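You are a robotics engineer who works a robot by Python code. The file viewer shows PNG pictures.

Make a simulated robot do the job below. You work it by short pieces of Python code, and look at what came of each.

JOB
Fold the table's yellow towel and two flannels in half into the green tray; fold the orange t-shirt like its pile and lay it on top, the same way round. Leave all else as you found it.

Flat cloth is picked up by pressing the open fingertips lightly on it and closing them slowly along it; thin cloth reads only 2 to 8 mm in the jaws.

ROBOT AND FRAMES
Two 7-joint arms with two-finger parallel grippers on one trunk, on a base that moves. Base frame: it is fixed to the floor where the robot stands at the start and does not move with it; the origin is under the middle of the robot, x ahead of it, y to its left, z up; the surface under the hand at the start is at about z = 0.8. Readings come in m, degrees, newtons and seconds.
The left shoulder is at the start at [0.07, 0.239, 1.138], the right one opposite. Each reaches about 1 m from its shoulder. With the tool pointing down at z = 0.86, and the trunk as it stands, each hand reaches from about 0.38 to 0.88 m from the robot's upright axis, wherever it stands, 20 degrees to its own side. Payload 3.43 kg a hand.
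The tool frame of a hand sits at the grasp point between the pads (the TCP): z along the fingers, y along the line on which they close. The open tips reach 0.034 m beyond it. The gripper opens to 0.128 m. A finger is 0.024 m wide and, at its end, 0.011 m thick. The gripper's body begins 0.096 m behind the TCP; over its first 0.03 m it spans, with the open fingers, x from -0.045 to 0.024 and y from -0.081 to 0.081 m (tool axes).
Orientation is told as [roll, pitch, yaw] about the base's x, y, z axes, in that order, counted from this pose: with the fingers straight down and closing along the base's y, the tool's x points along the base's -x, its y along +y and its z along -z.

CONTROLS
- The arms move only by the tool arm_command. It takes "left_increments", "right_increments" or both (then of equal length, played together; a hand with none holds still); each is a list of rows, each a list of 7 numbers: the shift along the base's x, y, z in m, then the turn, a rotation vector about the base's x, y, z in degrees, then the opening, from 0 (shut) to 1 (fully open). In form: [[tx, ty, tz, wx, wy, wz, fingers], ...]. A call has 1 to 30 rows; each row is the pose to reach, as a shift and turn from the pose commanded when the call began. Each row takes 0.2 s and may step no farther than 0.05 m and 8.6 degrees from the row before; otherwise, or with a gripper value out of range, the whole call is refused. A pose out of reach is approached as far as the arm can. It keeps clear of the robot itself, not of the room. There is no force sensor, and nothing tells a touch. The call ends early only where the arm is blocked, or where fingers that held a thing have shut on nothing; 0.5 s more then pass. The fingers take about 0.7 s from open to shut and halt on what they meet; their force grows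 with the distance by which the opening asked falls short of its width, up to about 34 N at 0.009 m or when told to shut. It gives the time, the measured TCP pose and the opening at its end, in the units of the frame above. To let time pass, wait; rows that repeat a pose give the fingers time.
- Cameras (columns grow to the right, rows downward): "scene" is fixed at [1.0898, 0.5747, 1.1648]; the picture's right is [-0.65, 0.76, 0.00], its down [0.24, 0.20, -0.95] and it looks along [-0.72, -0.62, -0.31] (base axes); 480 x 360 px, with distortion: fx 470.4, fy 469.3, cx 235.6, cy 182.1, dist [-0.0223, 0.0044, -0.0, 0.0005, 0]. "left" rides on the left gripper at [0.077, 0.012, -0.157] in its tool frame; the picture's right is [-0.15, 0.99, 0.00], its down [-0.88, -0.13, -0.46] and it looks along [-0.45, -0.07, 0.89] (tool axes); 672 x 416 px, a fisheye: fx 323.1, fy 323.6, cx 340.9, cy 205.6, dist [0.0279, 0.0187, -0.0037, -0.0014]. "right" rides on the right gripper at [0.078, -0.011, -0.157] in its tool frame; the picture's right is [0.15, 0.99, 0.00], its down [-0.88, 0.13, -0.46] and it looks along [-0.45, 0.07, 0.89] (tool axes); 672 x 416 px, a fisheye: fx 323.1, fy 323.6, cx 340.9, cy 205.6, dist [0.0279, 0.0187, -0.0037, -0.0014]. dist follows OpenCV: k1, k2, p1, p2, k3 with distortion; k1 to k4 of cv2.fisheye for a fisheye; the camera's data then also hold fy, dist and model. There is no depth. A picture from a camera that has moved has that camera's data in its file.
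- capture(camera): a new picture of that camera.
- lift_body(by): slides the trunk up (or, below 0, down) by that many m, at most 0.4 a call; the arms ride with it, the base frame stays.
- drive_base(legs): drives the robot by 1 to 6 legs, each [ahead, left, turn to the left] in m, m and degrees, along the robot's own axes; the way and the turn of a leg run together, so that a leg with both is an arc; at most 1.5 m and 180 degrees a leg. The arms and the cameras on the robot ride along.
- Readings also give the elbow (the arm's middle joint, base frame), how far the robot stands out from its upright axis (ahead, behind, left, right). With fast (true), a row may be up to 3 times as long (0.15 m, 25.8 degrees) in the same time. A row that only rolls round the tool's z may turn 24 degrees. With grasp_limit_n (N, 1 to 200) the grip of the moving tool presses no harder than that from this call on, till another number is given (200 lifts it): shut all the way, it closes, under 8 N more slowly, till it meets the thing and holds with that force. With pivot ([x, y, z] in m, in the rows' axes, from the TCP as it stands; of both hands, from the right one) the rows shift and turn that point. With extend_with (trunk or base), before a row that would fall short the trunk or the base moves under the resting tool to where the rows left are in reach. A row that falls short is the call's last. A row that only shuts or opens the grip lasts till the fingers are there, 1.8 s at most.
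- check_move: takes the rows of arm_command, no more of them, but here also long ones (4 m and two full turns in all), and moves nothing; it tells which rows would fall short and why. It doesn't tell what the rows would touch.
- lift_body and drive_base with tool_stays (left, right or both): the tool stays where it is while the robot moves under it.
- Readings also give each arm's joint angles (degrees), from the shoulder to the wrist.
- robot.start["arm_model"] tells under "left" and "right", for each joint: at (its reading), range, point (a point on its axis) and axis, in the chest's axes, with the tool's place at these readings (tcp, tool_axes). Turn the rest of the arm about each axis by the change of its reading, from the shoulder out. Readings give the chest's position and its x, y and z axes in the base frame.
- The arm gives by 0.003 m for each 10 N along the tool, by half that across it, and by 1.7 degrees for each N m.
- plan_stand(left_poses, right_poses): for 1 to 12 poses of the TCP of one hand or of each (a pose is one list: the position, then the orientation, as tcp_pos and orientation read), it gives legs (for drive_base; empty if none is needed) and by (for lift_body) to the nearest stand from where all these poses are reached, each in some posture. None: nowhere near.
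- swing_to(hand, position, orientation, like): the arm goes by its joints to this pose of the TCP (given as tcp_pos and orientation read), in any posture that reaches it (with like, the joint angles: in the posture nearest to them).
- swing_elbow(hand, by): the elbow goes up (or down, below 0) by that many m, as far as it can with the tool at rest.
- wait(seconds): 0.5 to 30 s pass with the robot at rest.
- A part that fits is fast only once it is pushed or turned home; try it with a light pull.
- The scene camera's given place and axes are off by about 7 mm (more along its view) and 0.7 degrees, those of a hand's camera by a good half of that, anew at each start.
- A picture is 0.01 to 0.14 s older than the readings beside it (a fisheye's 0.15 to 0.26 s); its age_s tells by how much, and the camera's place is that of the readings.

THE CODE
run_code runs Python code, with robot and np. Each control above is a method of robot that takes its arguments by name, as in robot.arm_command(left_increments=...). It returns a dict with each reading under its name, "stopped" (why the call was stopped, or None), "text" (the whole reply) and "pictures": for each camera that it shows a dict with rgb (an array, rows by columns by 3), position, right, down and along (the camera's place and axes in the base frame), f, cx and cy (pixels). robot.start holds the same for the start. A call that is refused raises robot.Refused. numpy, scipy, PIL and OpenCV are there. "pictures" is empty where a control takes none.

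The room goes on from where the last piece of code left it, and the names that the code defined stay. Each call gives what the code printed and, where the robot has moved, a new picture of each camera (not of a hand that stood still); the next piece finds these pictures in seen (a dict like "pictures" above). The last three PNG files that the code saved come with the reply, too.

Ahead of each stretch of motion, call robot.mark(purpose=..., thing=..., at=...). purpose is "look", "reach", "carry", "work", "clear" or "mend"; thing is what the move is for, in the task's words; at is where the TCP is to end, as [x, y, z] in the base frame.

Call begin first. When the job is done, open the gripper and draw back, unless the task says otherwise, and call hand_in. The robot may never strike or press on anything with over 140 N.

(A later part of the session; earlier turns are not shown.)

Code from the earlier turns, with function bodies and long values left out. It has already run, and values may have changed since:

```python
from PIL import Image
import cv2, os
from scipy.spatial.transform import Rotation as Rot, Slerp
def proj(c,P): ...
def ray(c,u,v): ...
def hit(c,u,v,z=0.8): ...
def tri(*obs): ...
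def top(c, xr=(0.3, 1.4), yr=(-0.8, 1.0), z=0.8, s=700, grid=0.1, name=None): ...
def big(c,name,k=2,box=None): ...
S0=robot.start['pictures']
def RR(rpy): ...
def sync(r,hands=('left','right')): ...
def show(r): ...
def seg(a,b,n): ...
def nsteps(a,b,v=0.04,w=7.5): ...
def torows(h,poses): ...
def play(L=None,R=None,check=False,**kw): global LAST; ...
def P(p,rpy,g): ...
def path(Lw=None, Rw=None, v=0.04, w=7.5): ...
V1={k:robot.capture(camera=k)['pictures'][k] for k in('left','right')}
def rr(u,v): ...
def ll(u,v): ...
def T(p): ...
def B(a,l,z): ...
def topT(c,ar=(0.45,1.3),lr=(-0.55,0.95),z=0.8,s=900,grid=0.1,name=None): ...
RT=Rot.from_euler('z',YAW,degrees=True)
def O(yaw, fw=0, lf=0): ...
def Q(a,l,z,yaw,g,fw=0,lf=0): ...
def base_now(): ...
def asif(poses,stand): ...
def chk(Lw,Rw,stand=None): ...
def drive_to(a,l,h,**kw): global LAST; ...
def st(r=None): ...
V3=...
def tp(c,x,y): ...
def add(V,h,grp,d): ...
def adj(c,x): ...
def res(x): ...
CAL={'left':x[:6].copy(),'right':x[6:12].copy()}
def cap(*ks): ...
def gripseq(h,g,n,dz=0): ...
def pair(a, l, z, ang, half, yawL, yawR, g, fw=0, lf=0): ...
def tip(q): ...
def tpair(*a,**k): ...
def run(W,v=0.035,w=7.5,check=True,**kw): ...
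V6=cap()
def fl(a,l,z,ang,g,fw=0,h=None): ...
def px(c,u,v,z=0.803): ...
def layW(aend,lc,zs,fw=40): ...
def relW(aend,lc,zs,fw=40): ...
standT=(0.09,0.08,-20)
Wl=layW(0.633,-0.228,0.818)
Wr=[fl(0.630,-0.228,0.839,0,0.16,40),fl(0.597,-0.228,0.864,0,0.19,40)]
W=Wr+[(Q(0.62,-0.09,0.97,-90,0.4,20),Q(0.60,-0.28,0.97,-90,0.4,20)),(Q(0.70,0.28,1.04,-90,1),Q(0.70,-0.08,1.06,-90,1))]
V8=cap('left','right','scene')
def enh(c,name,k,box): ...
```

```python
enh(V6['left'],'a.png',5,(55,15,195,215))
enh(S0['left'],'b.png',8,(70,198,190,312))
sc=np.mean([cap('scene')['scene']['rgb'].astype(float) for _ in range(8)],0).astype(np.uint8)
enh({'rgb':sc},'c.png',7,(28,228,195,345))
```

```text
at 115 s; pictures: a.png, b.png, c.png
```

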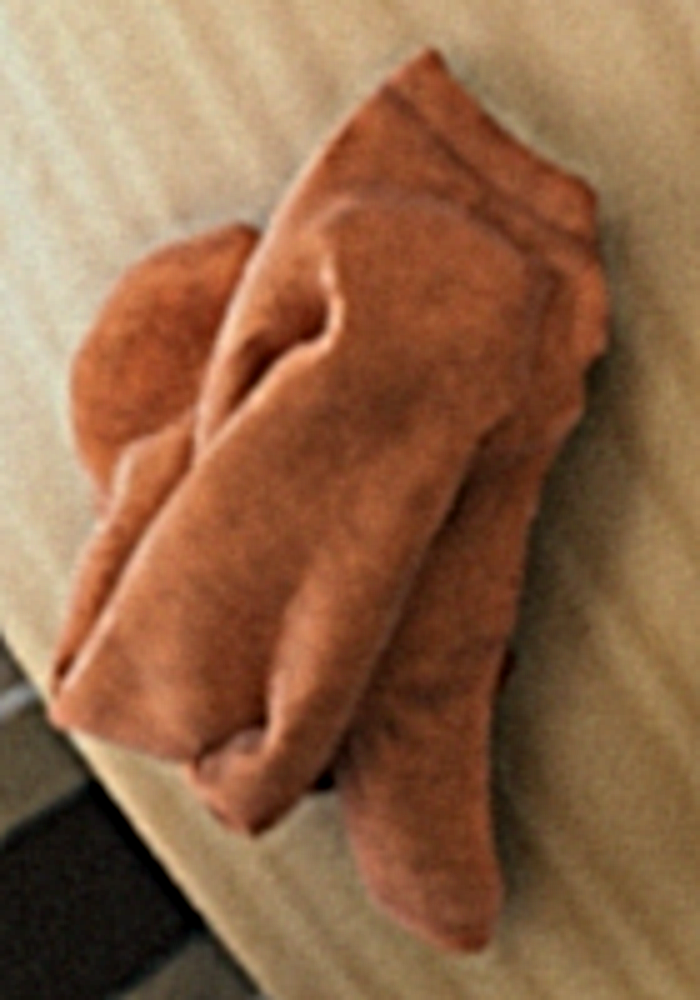

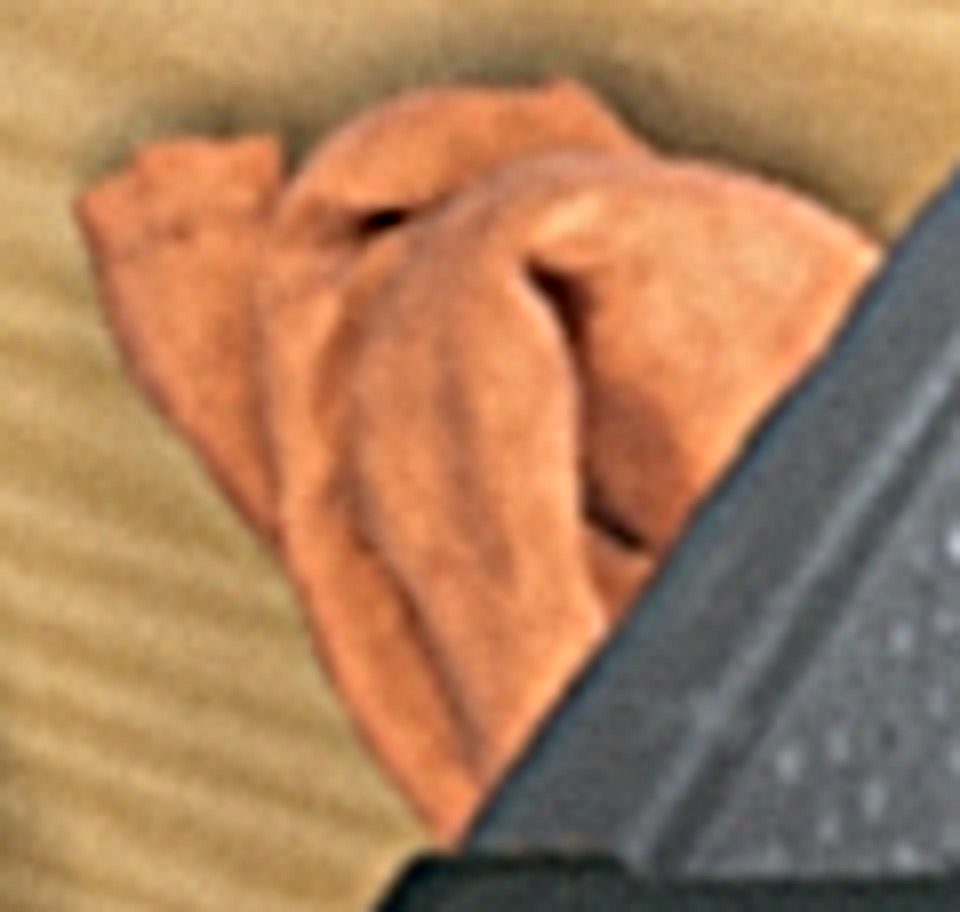

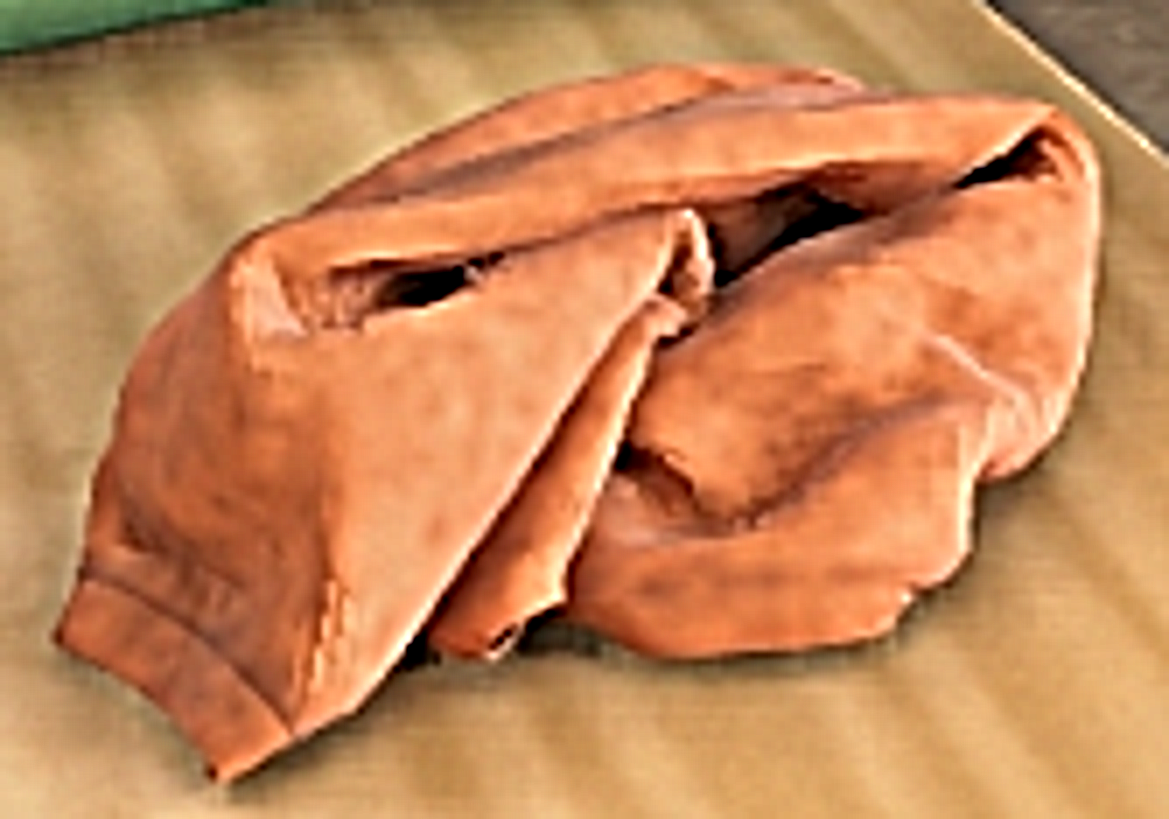

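```python
cs=V8['scene'];c8=V8['left'];c6=V6['left'];c1r=adj(V1['right'],CAL['right']);c0r=adj(S0['right'],CAL['right']);c3r=adj(V3['right'],CAL['right']);c0l=adj(S0['left'],CAL['left'])
def e8(u,v):return(c8,235+u/5-.4,45+v/5-.4)
def es(u,v):return(cs,28+u/7-.43,228+v/7-.43)
def e6(u,v):return(c6,55+u/5-.4,15+v/5-.4)
for k,o in {'collarR':(e8(965,322),e6(597,190),(c3r,268+560/9,228+92/9)),'collarL':(e8(875,80),e6(432,48),(c3r,268+80/9,228+152/9)),'collarR s':(e8(965,322),es(55,637)),'collarL s':(e8(875,80),es(215,782)),
 'tube end':(e8(640,135),es(500,630)),'apex':(e8(430,445),es(690,212)),'nearTop':(e8(60,545),es(1050,105),e6(55,718)),'cuff out':(e8(368,942),(c0r,395+115/10,228+160/10),(c0l,70+78/8,198+205/8)),'cuff in':((c0r,395+475/10,228+152/10),(c0l,70+280/8,198+138/8)),'bump':(e8(845,410),es(240,255))}.items():
    p,e=tri(*o);print(k,T(p).round(3),np.round(e,4))
```

```text
collarR [0.81  0.277 0.803] [0.0012 0.0007 0.0012]
collarL [0.792 0.34  0.804] [0.0012 0.0004 0.0014]
collarR s [0.811 0.277 0.792] [0.0019 0.0019]
collarL s [0.794 0.34  0.792] [0.0011 0.0011]
tube end [0.737 0.333 0.8  ] [0.0016 0.0016]
apex [0.677 0.275 0.846] [0.0002 0.0002]
nearTop [0.589 0.268 0.85 ] [0.0014 0.0047 0.0036]
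cuff out [0.634 0.127 0.813] [0.0027 0.0025 0.0008]
cuff in [0.616 0.178 0.804] [0.0007 0.0007]
bump [0.767 0.274 0.861] [0.0011 0.0011]
at 115 s; pictures: none, as the robot has not moved
```

```python
robot.mark(purpose='reach',thing='orange t-shirt',at=B(0.735,0.335,0.838).tolist())
standS=(0.2,0.30,0)
Wp=[(tip(Q(0.745,0.355,0.895,-138,0.3,0,-10)),tip(Q(0.635,0.14,0.91,-60,0.5,0,12)))]
chk([w[0] for w in Wp]+[tip(Q(0.735,0.335,0.802,-138,0.3,0,-10))],[w[1] for w in Wp]+[tip(Q(0.635,0.16,0.802,-60,0.5,0,0))],standS)
```

```text
every row is in reach
at 115 s; pictures: scene
```

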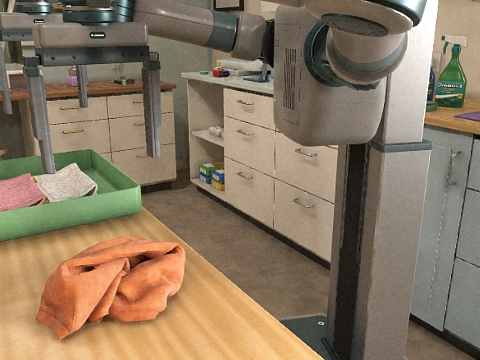

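```python
r=drive_to(*standS,tool_stays='both');st()
r=run(Wp,v=0.035)
V9=cap('left','right','scene');enh(V9['left'],'a.png',3,(150,0,520,300));enh(V9['right'],'b.png',3,(150,0,520,300))
```

```text
base [0.199 0.302 0.   ] 0.2 stopped None [0.58, 0.3, 0.37, 0.69]
left T [0.7026 0.284  1.0402] cmd [0.7026 0.284  1.0402] [  0.    0.1 -89.9] gap 0.128 j [113.5, 14.1, -96.6, 105.2, 111.8, -83.7, -1.6]
right T [ 0.7022 -0.0761  1.0594] cmd [ 0.7022 -0.0761  1.0594] [ -0.3   0.  -90.1] gap 0.128 j [101.4, 64.6, -78.1, 113.9, -76.0, 108.1, -37.6]
t 120.4 None
every row is in reach
left T [0.7444 0.361  0.928 ] cmd [0.745  0.3609 0.9285] [   7.6   -6.7 -138.6] gap 0.039 j [98.0, 29.4, -96.6, 111.0, 97.0, -75.0, -57.7]
right T [0.6341 0.1335 0.9436] cmd [0.635  0.1329 0.9433] [  6.2  10.5 -59.7] gap 0.064 j [87.3, 50.9, -79.1, 135.3, -84.2, 85.3, -34.9]
t 122.6 None
at 123 s; pictures: scene, right, left, a.png, b.png
```

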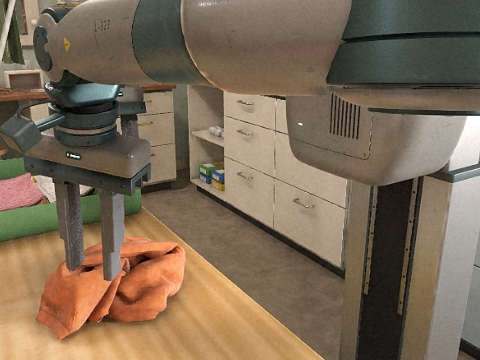

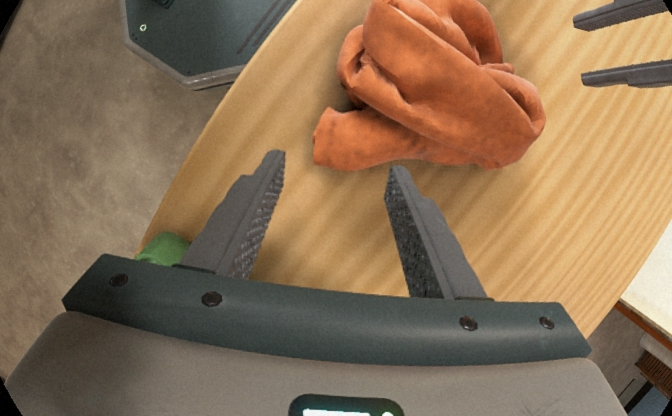

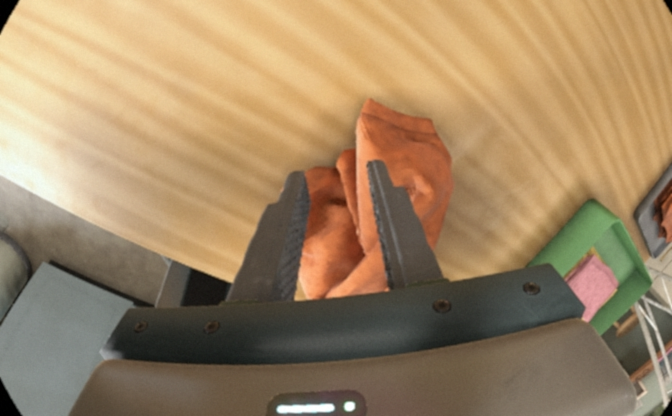

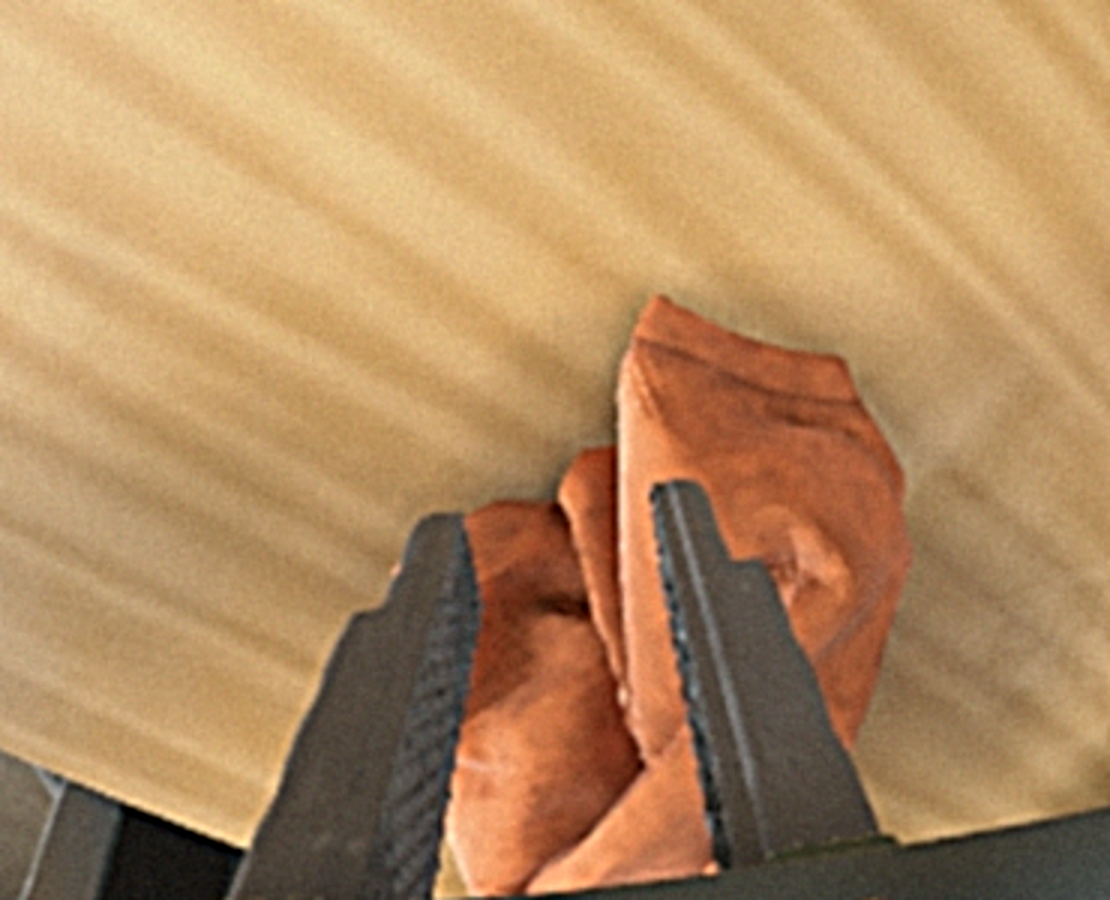

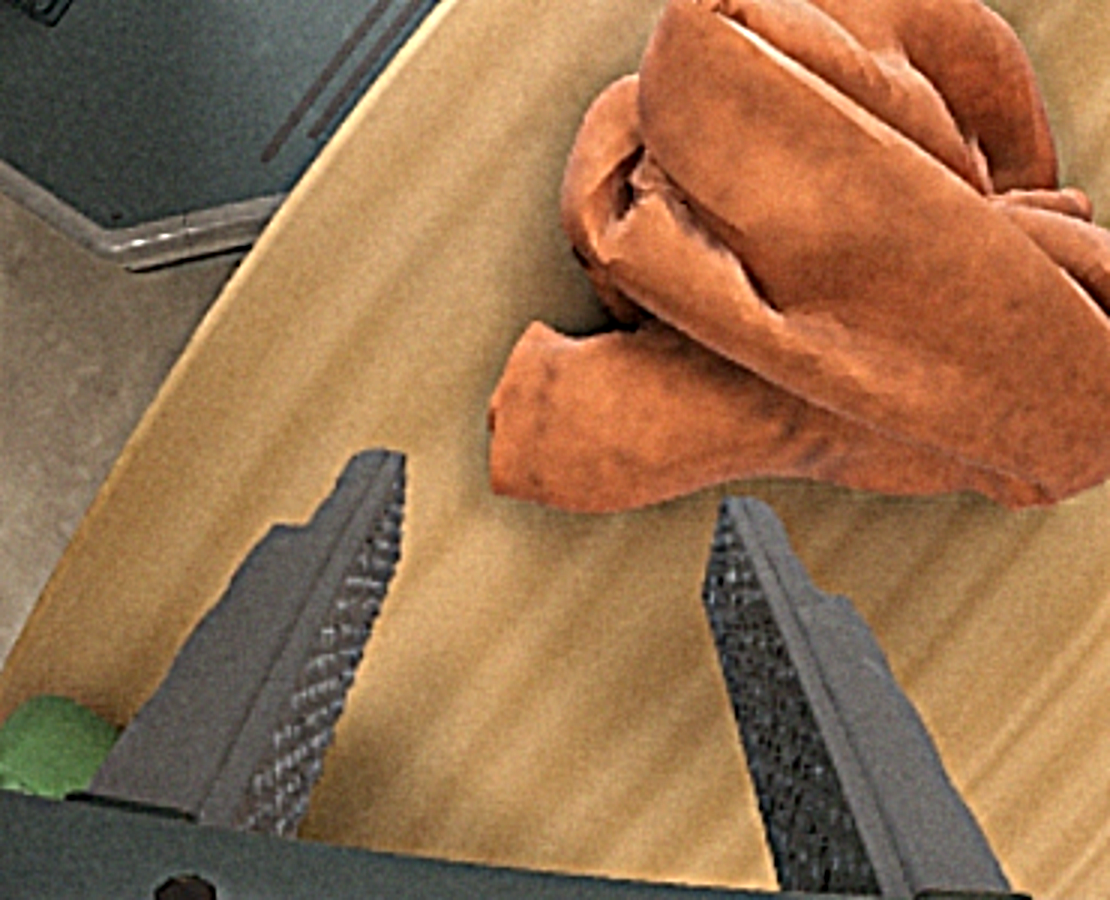

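```python
def G(a,l,z,yaw,g,pitch=0,roll=0):
    # fingertip-centre pose; pitch about the closing axis (+: fingers lean toward the camera's side)
    return tip([B(a,l,z),RT*Rot.from_euler('z',yaw,degrees=True)*Rot.from_euler('y',pitch,degrees=True)*Rot.from_euler('x',roll,degrees=True),g])
W=[(G(0.790,0.309,0.88,-76,0.38),G(0.643,0.156,0.87,-62,0.46,10)),(G(0.790,0.309,0.82,-76,0.38),G(0.643,0.158,0.82,-62,0.46,10)),(G(0.790,0.309,0.802,-76,0.38),G(0.643,0.158,0.804,-62,0.46,10))]
r=run(W,v=[0.03,0.02,0.007],w=8.4)
```

```text
every row is in reach
left T [0.7902 0.309  0.84  ] cmd [0.79  0.309 0.836] [ -0.5  -0.1 -76.1] gap 0.049 j [94.5, 14.3, -106.1, 93.8, 93.8, -74.6, 2.0]
right T [0.6453 0.1528 0.8387] cmd [0.6458 0.1528 0.8375] [  0.4  10.  -61.8] gap 0.058 j [77.9, 45.3, -87.1, 128.8, -95.0, 82.5, -35.1]
t 125.9 None
at 126 s; pictures: scene, right, left
```

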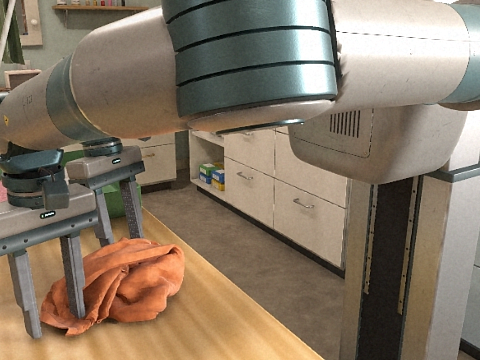

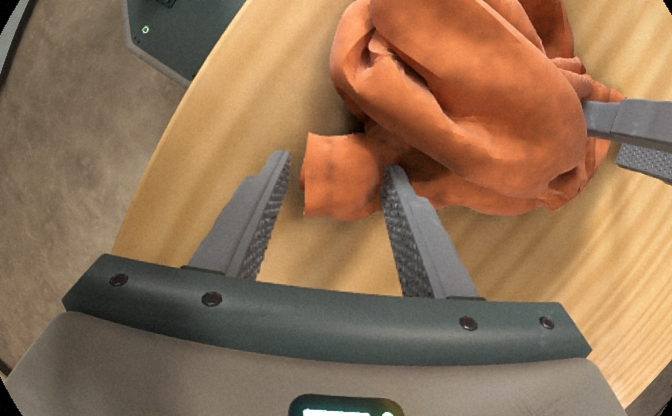

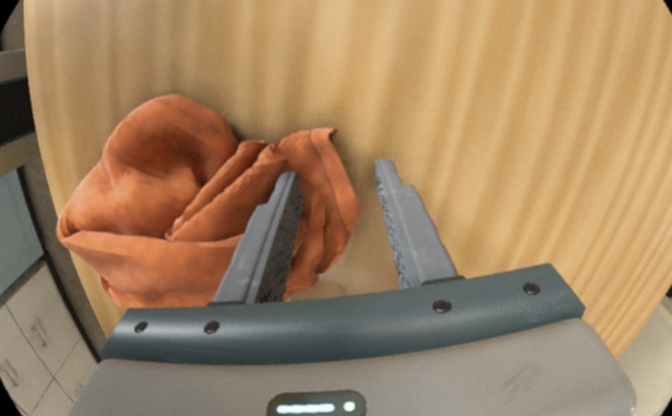

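```python
robot.mark(purpose='work',thing='orange t-shirt',at=B(0.79,0.309,0.838).tolist())
r=play(gripseq('left',0,5,0.001),gripseq('right',0,5,-0.001));st()
```

```text
left T [0.7902 0.3084 0.8396] cmd [0.79  0.309 0.837] [ -0.3  -0.1 -76.1] gap 0.0025 j [94.5, 14.2, -106.0, 94.0, 93.5, -74.6, 2.3]
right T [0.6455 0.1528 0.8386] cmd [0.6458 0.1528 0.8365] [  0.4  10.  -61.9] gap 0.0077 j [77.8, 45.3, -87.0, 128.8, -95.0, 82.5, -35.0]
t 133.1 None
at 133 s; pictures: scene, right, left
```

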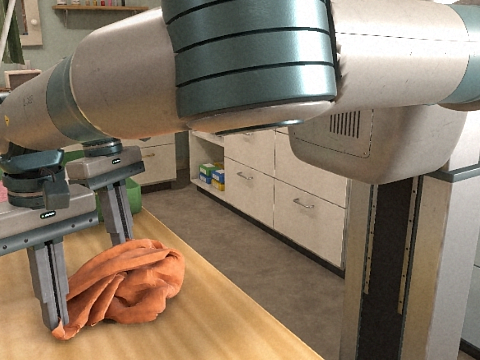

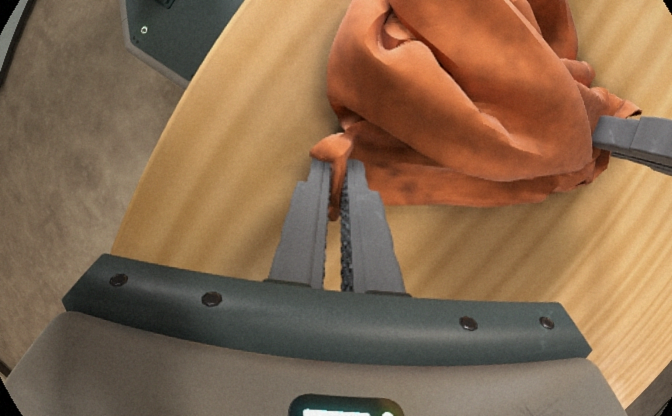

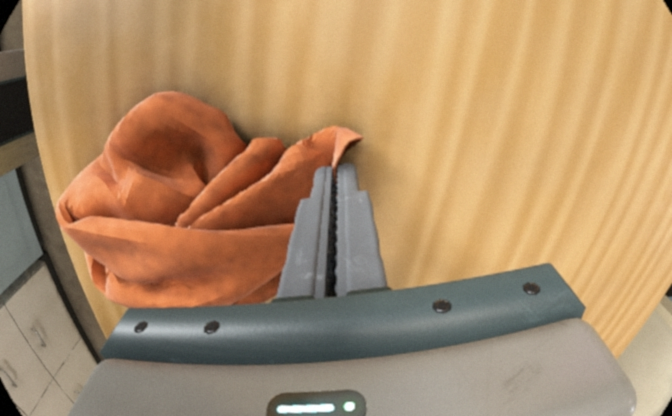

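```python
robot.mark(purpose='work',thing='orange t-shirt',at=B(0.76,0.37,1.33).tolist())
W=[(G(0.785,0.312,0.85,-76,0),G(0.655,0.145,0.84,-55,0,8)),(G(0.77,0.33,0.97,-82,0),G(0.70,0.135,0.96,-35,0,0)),(tip(Q(0.76,0.36,1.12,-90,0,8)),tip(Q(0.74,0.155,1.12,-20,0,8))),(tip(Q(0.76,0.37,1.30,-90,0,22)),tip(Q(0.75,0.16,1.30,-15,0,22)))]
r=run(W,v=[0.015,0.03,0.035,0.035])
```

```text
every row is in reach
left T [0.7461 0.3717 1.3317] cmd [0.7473 0.37   1.3315] [ 22.    0.1 -90. ] gap 0.0022 j [134.4, 21.3, -85.7, 90.0, 111.0, -101.9, -18.6]
right T [0.7369 0.1613 1.3325] cmd [0.7373 0.16   1.3315] [  5.8 -21.3 -16.1] gap 0.007 j [136.2, 31.4, -87.2, 95.8, -67.8, 102.9, -97.3]
t 138.6 None
at 139 s; pictures: scene, right, left
```

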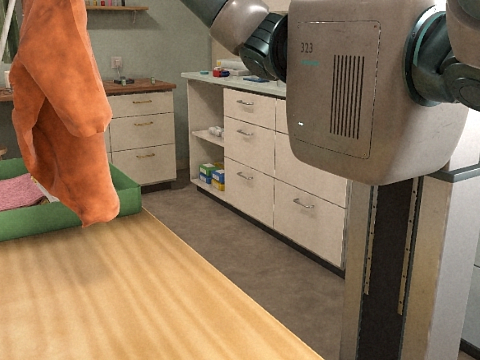

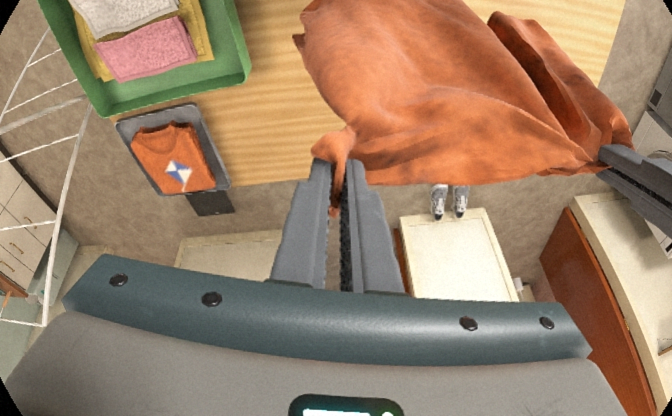

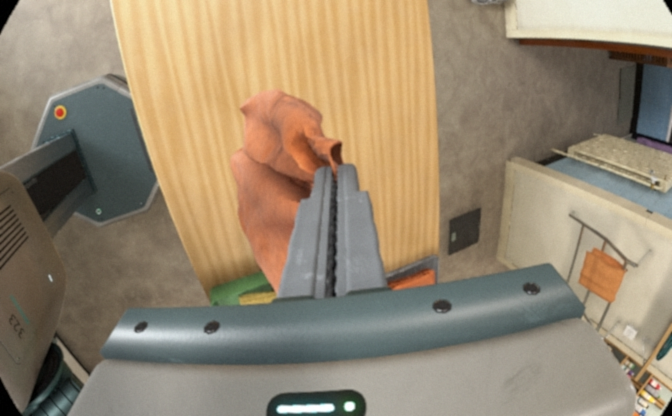

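```python
V10=cap('left','right','scene')
enh(V10['scene'],'a.png',4,(0,0,160,240));enh(V10['left'],'b.png',5,(210,70,380,300));enh(V10['right'],'c.png',3,(280,0,672,230))
```

```text
at 139 s; pictures: a.png, b.png, c.png
```

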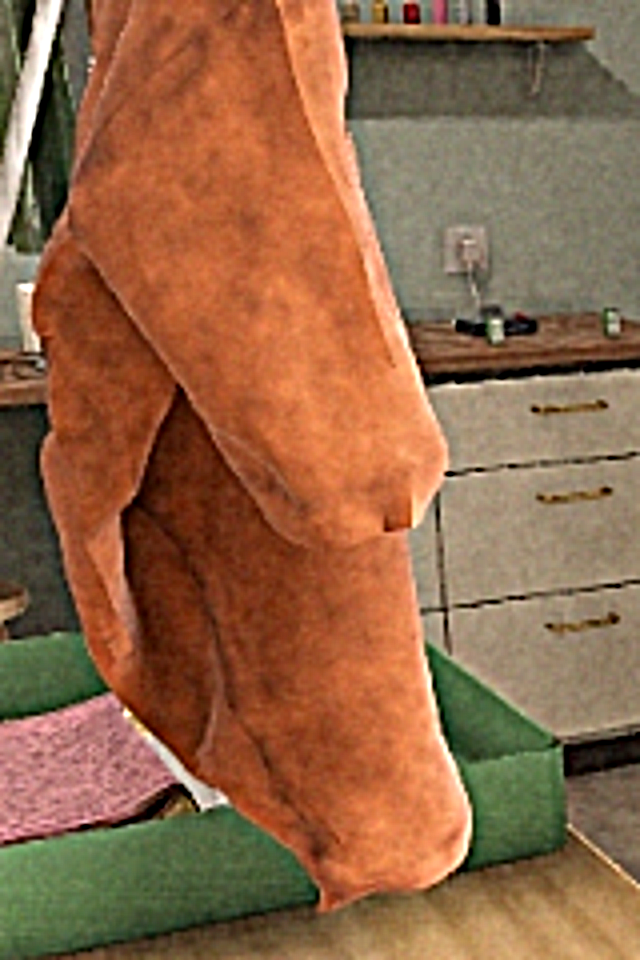

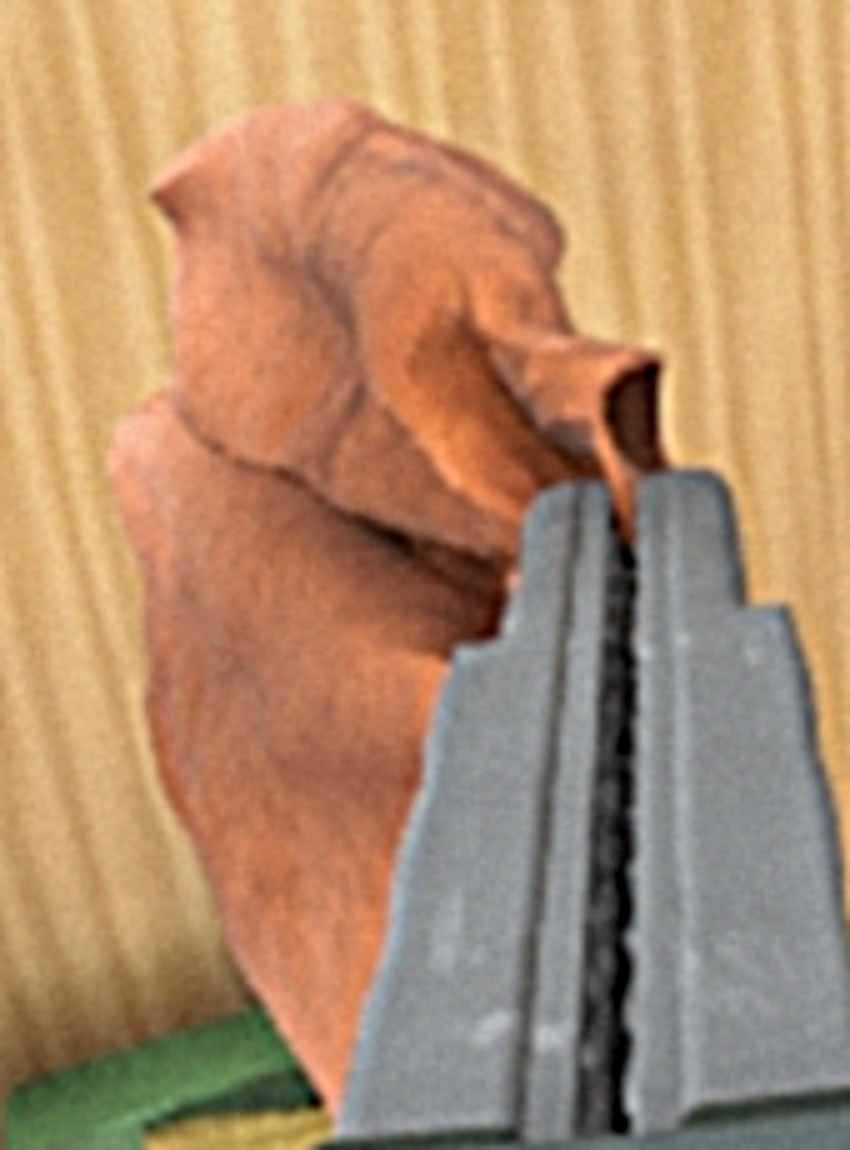

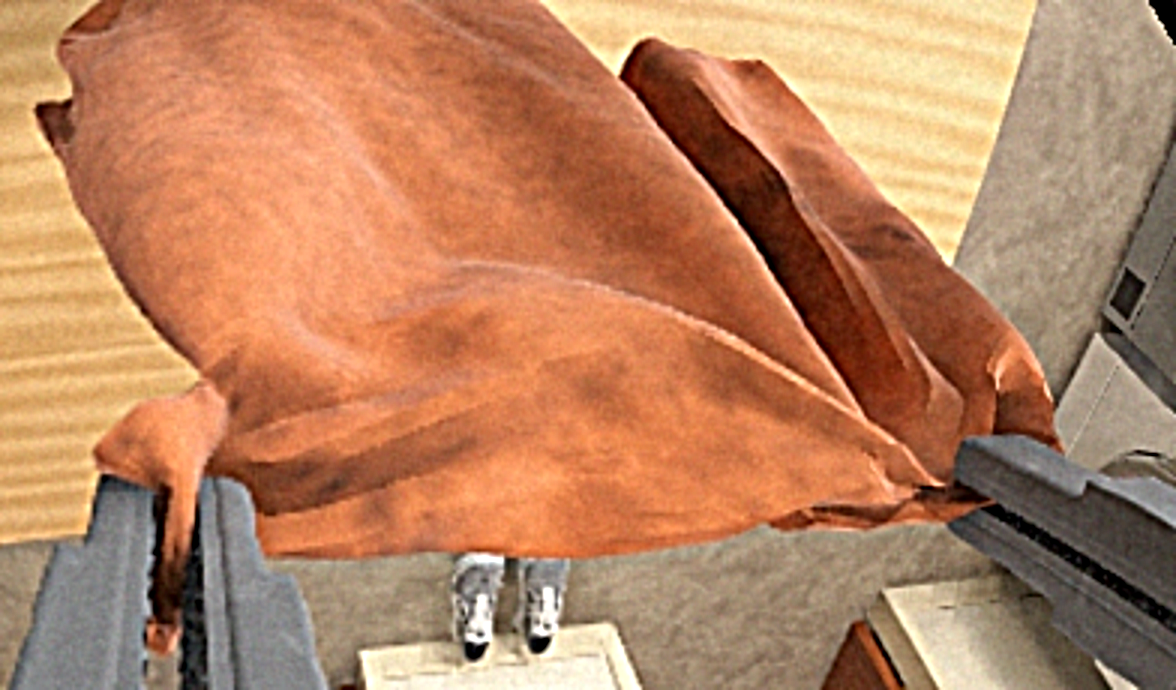

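```python
print([ (T(p).round(3),np.round(e,4)) for p,e in [tri((V10['scene'],100,131),(V10['left'],240.5,108),(V10['right'],533,20))]])
print(T(hit(V10['scene'],82,228,0.9)),T(hit(V10['scene'],82,228,0.88)))
W=[(tip(Q(0.66,0.46,1.26,-90,0,22)),tip(Q(0.645,0.25,1.26,-15,0,22))),(tip(Q(0.645,0.47,1.20,-90,0,16)),tip(Q(0.63,0.26,1.20,-15,0,16))),(tip(Q(0.72,0.465,1.10,-90,0,8)),tip(Q(0.69,0.257,1.10,-17,0,8))),(tip(Q(0.90,0.44,0.90,-90,0,0)),tip(Q(0.84,0.24,0.90,-22,0,0,5))),(tip(Q(0.98,0.43,0.825,-90,0,0)),tip(Q(0.90,0.237,0.825,-25,0,0,10)))]
r=run(W,v=[0.035,0.03,0.035,0.035,0.025])
```

```text
[(array([0.729, 0.412, 1.07 ]), array([0.0076, 0.0083, 0.0075]))]
[0.73129688 0.25961343 0.9       ] [0.72142901 0.2127311  0.88      ]
every row is in reach
left T [0.98   0.4311 0.8588] cmd [0.98  0.43  0.859] [  0.   0. -90.] gap 0.0022 j [90.9, 13.2, -100.6, 52.5, 96.9, -82.1, -51.5]
right T [0.9001 0.2318 0.8587] cmd [0.9    0.2311 0.8585] [  9.3   4.2 -24.5] gap 0.007 j [92.8, 22.3, -102.1, 78.2, -79.4, 71.2, -101.1]
t 145.8 None
at 146 s; pictures: scene, right, left
```

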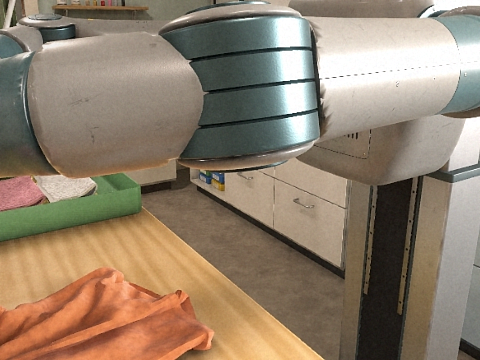

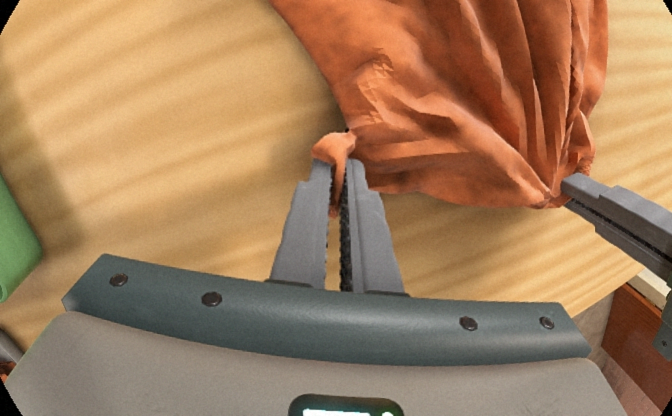

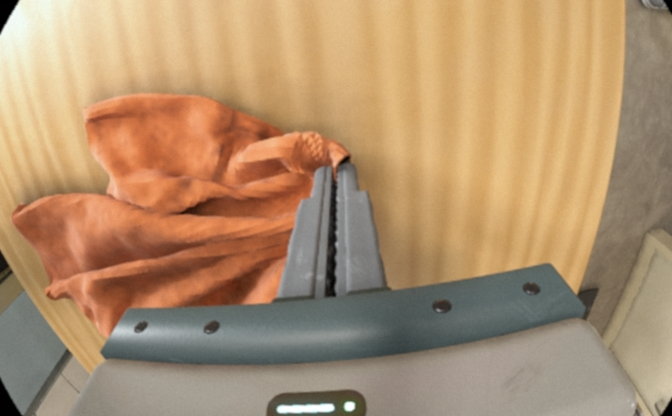

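```python
robot.mark(purpose='reach',thing='orange t-shirt',at=B(0.82,0.5,1.03).tolist())
W=[(tip(Q(0.981,0.43,0.828,-90,0.22)),None),(tip(Q(0.975,0.435,0.88,-90,0.4)),None),(tip(Q(0.83,0.50,1.02,-90,0.9)),None)]
r=run(W,v=[0.002,0.03,0.04])
V11=cap('left','right','scene');topT(V11['left'],(0.5,1.1),(0.1,0.7),z=0.812,s=1700,grid=0.05,name='a.png')
```

```text
every row is in reach
left T [0.8299 0.5011 1.0539] cmd [0.83  0.5   1.054] [ -0.1   0.2 -90.1] gap 0.1153 j [109.2, 34.9, -95.5, 92.8, 105.6, -94.8, -32.6]
right T [0.9004 0.2323 0.8585] cmd [0.9    0.2311 0.8585] [  9.3   4.2 -24.5] gap 0.007 j [92.8, 22.2, -102.0, 78.0, -79.3, 71.3, -101.2]
t 148.4 None
at 149 s; pictures: scene, left, a.png
```

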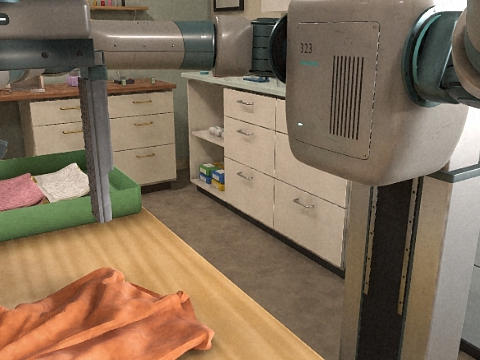

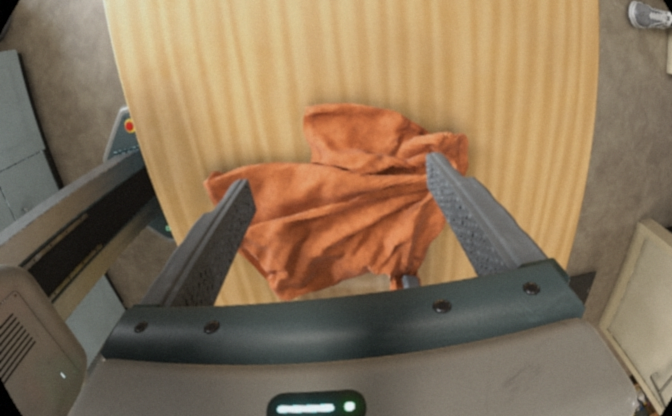

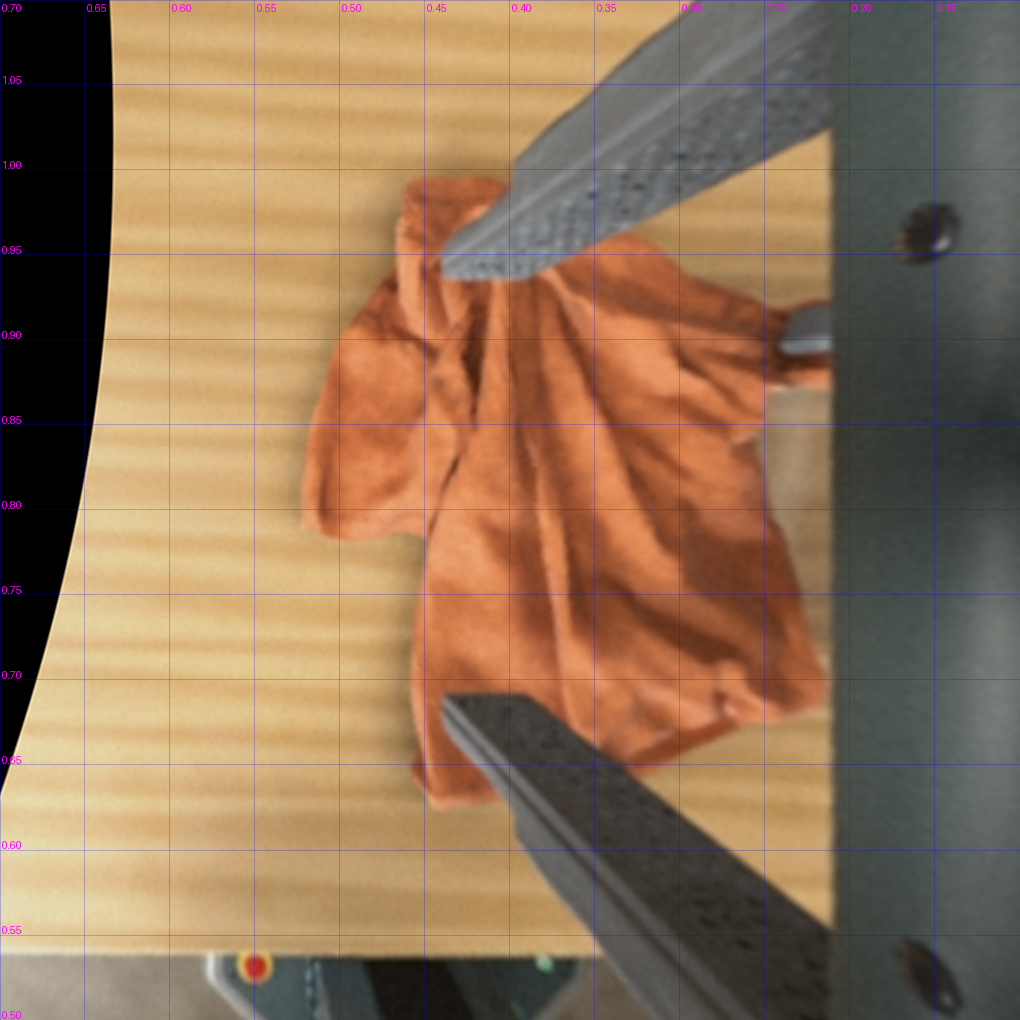

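```python
robot.mark(purpose='reach',thing='orange t-shirt',at=B(0.806,0.49,0.837).tolist())
W=[(G(0.806,0.491,0.86,-92,0.47),None),(G(0.806,0.491,0.82,-92,0.47),None),(G(0.806,0.491,0.802,-92,0.47),None)]
r=run(W,v=[0.04,0.02,0.007])
big(cap('left')['left'],'a.png',2)
robot.mark(purpose='work',thing='orange t-shirt',at=B(0.806,0.49,0.837).tolist())
r=play(gripseq('left',0,5,0.0005),None);st()
```

```text
every row is in reach
left T [0.8056 0.4926 0.8368] cmd [0.806 0.491 0.836] [ -0.2   0.2 -92.1] gap 0.0602 j [93.4, 36.2, -104.2, 101.6, 90.1, -77.7, -27.4]
right T [0.9001 0.2324 0.8588] cmd [0.9    0.2311 0.8585] [  9.3   4.2 -24.5] gap 0.007 j [93.1, 22.3, -101.9, 78.2, -79.2, 71.5, -101.1]
t 150.9 None
left T [0.8053 0.4925 0.8371] cmd [0.806  0.491  0.8365] [  0.    0.1 -92.1] gap 0.0047 j [93.4, 36.4, -104.1, 101.8, 89.9, -77.6, -27.3]
right T [0.9001 0.2324 0.8588] cmd [0.9    0.2311 0.8585] [  9.3   4.2 -24.5] gap 0.007 j [93.1, 22.3, -101.9, 78.2, -79.2, 71.5, -101.1]
t 158.3 None
at 158 s; pictures: scene, left, a.png
```

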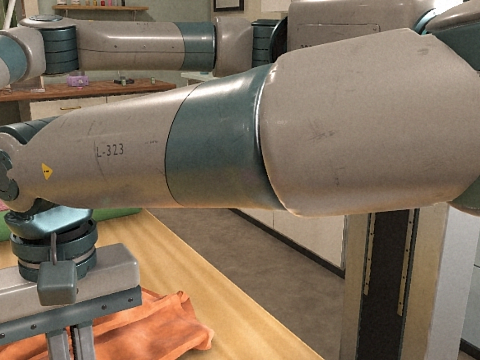

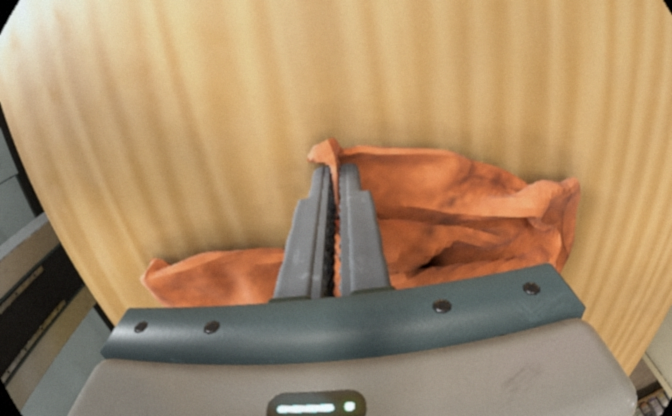

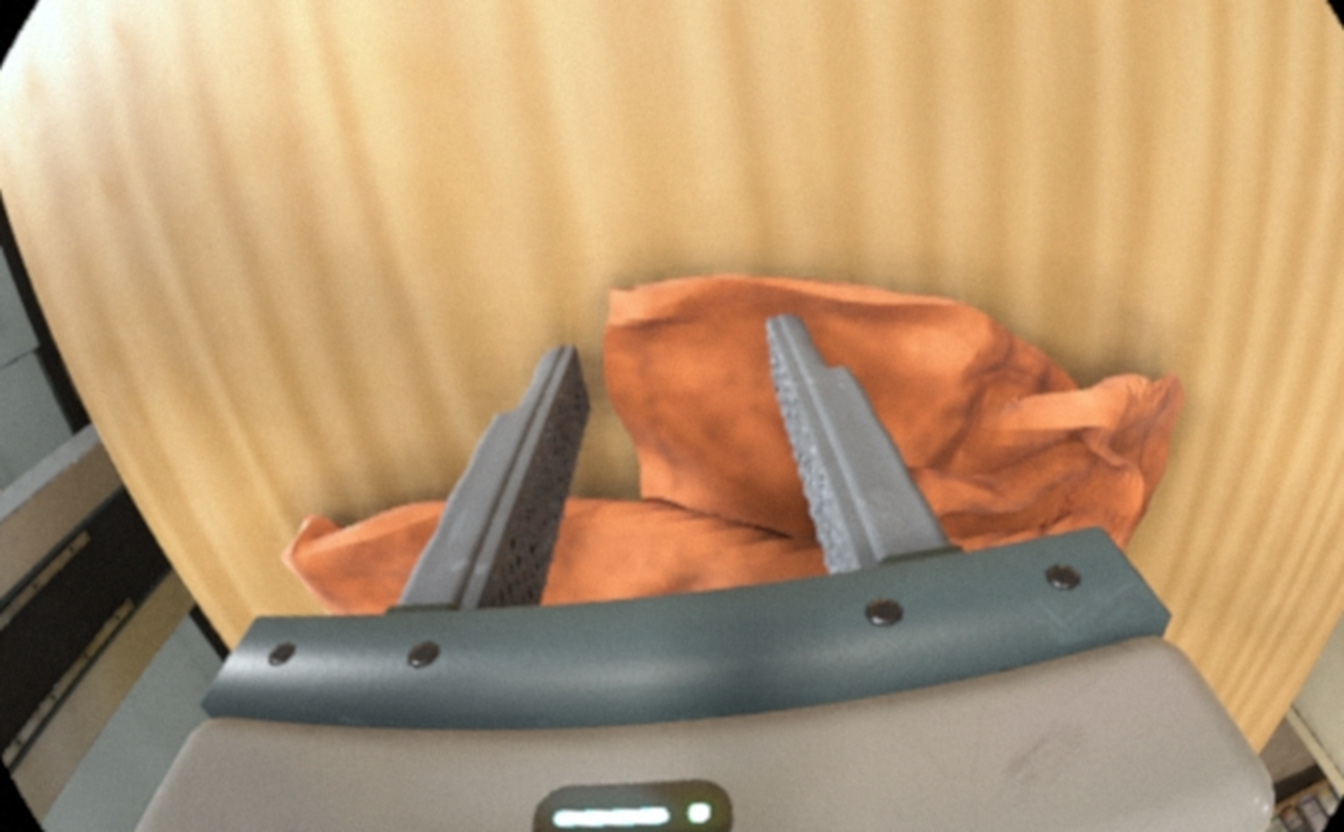

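```python
robot.mark(purpose='work',thing='orange t-shirt',at=B(0.72,0.57,1.21).tolist())
W=[(tip(Q(0.82,0.51,0.84,-105,0)),tip(Q(0.895,0.232,0.85,-22,0,0,10))),(tip(Q(0.83,0.555,0.96,-145,0,0,-6)),tip(Q(0.845,0.21,0.96,-12,0,0,10))),(tip(Q(0.73,0.565,1.18,-175,0,12,-15)),tip(Q(0.73,0.195,1.18,-5,0,12,15)))]
r=run(W,v=[0.02,0.03,0.035])
V12=cap('left','right','scene')
```

```text
every row is in reach
left T [0.7225 0.5748 1.2128] cmd [0.7229 0.5736 1.2121] [  16.2    9.9 -171.8] gap 0.0047 j [120.1, 55.0, -80.7, 107.8, 116.0, -96.8, -113.5]
right T [0.7221 0.1875 1.2121] cmd [0.7229 0.1864 1.2121] [ 16.2 -10.1  -8.2] gap 0.007 j [124.6, 39.2, -86.7, 109.2, -63.6, 86.4, -98.6]
t 163.1 None
at 163 s; pictures: scene, right, left
```

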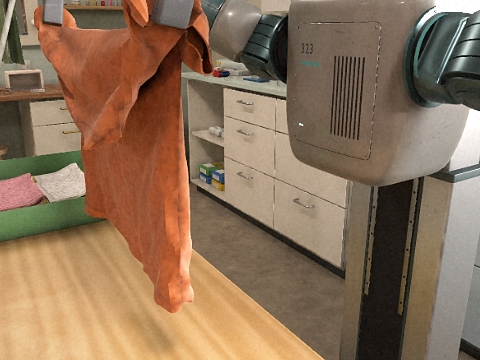

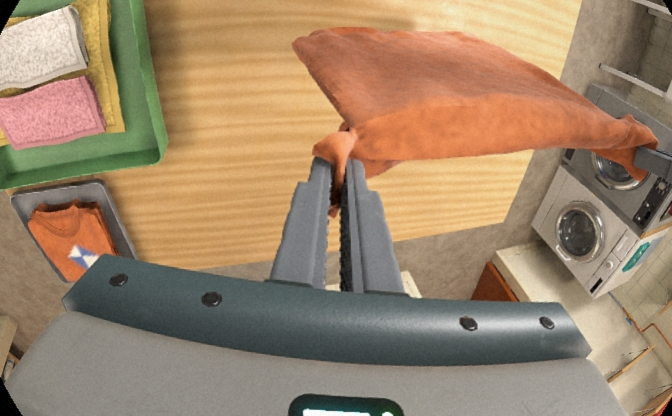

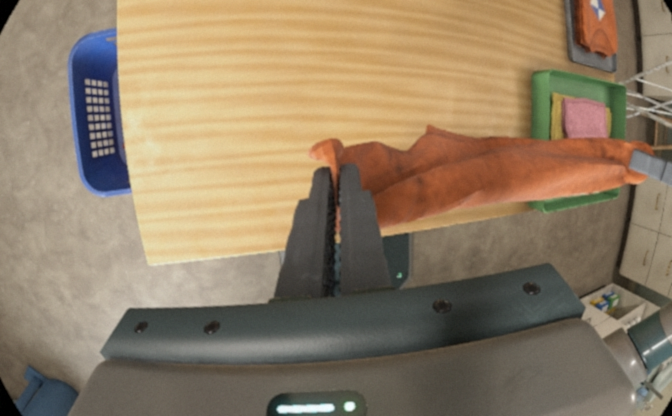

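```python
enh(V12['scene'],'a.png',3,(20,0,260,330));enh(V12['left'],'b.png',4,(300,100,672,250));enh(V12['right'],'c.png',3,(280,0,672,230))
```

```text
at 163 s; pictures: a.png, b.png, c.png
```

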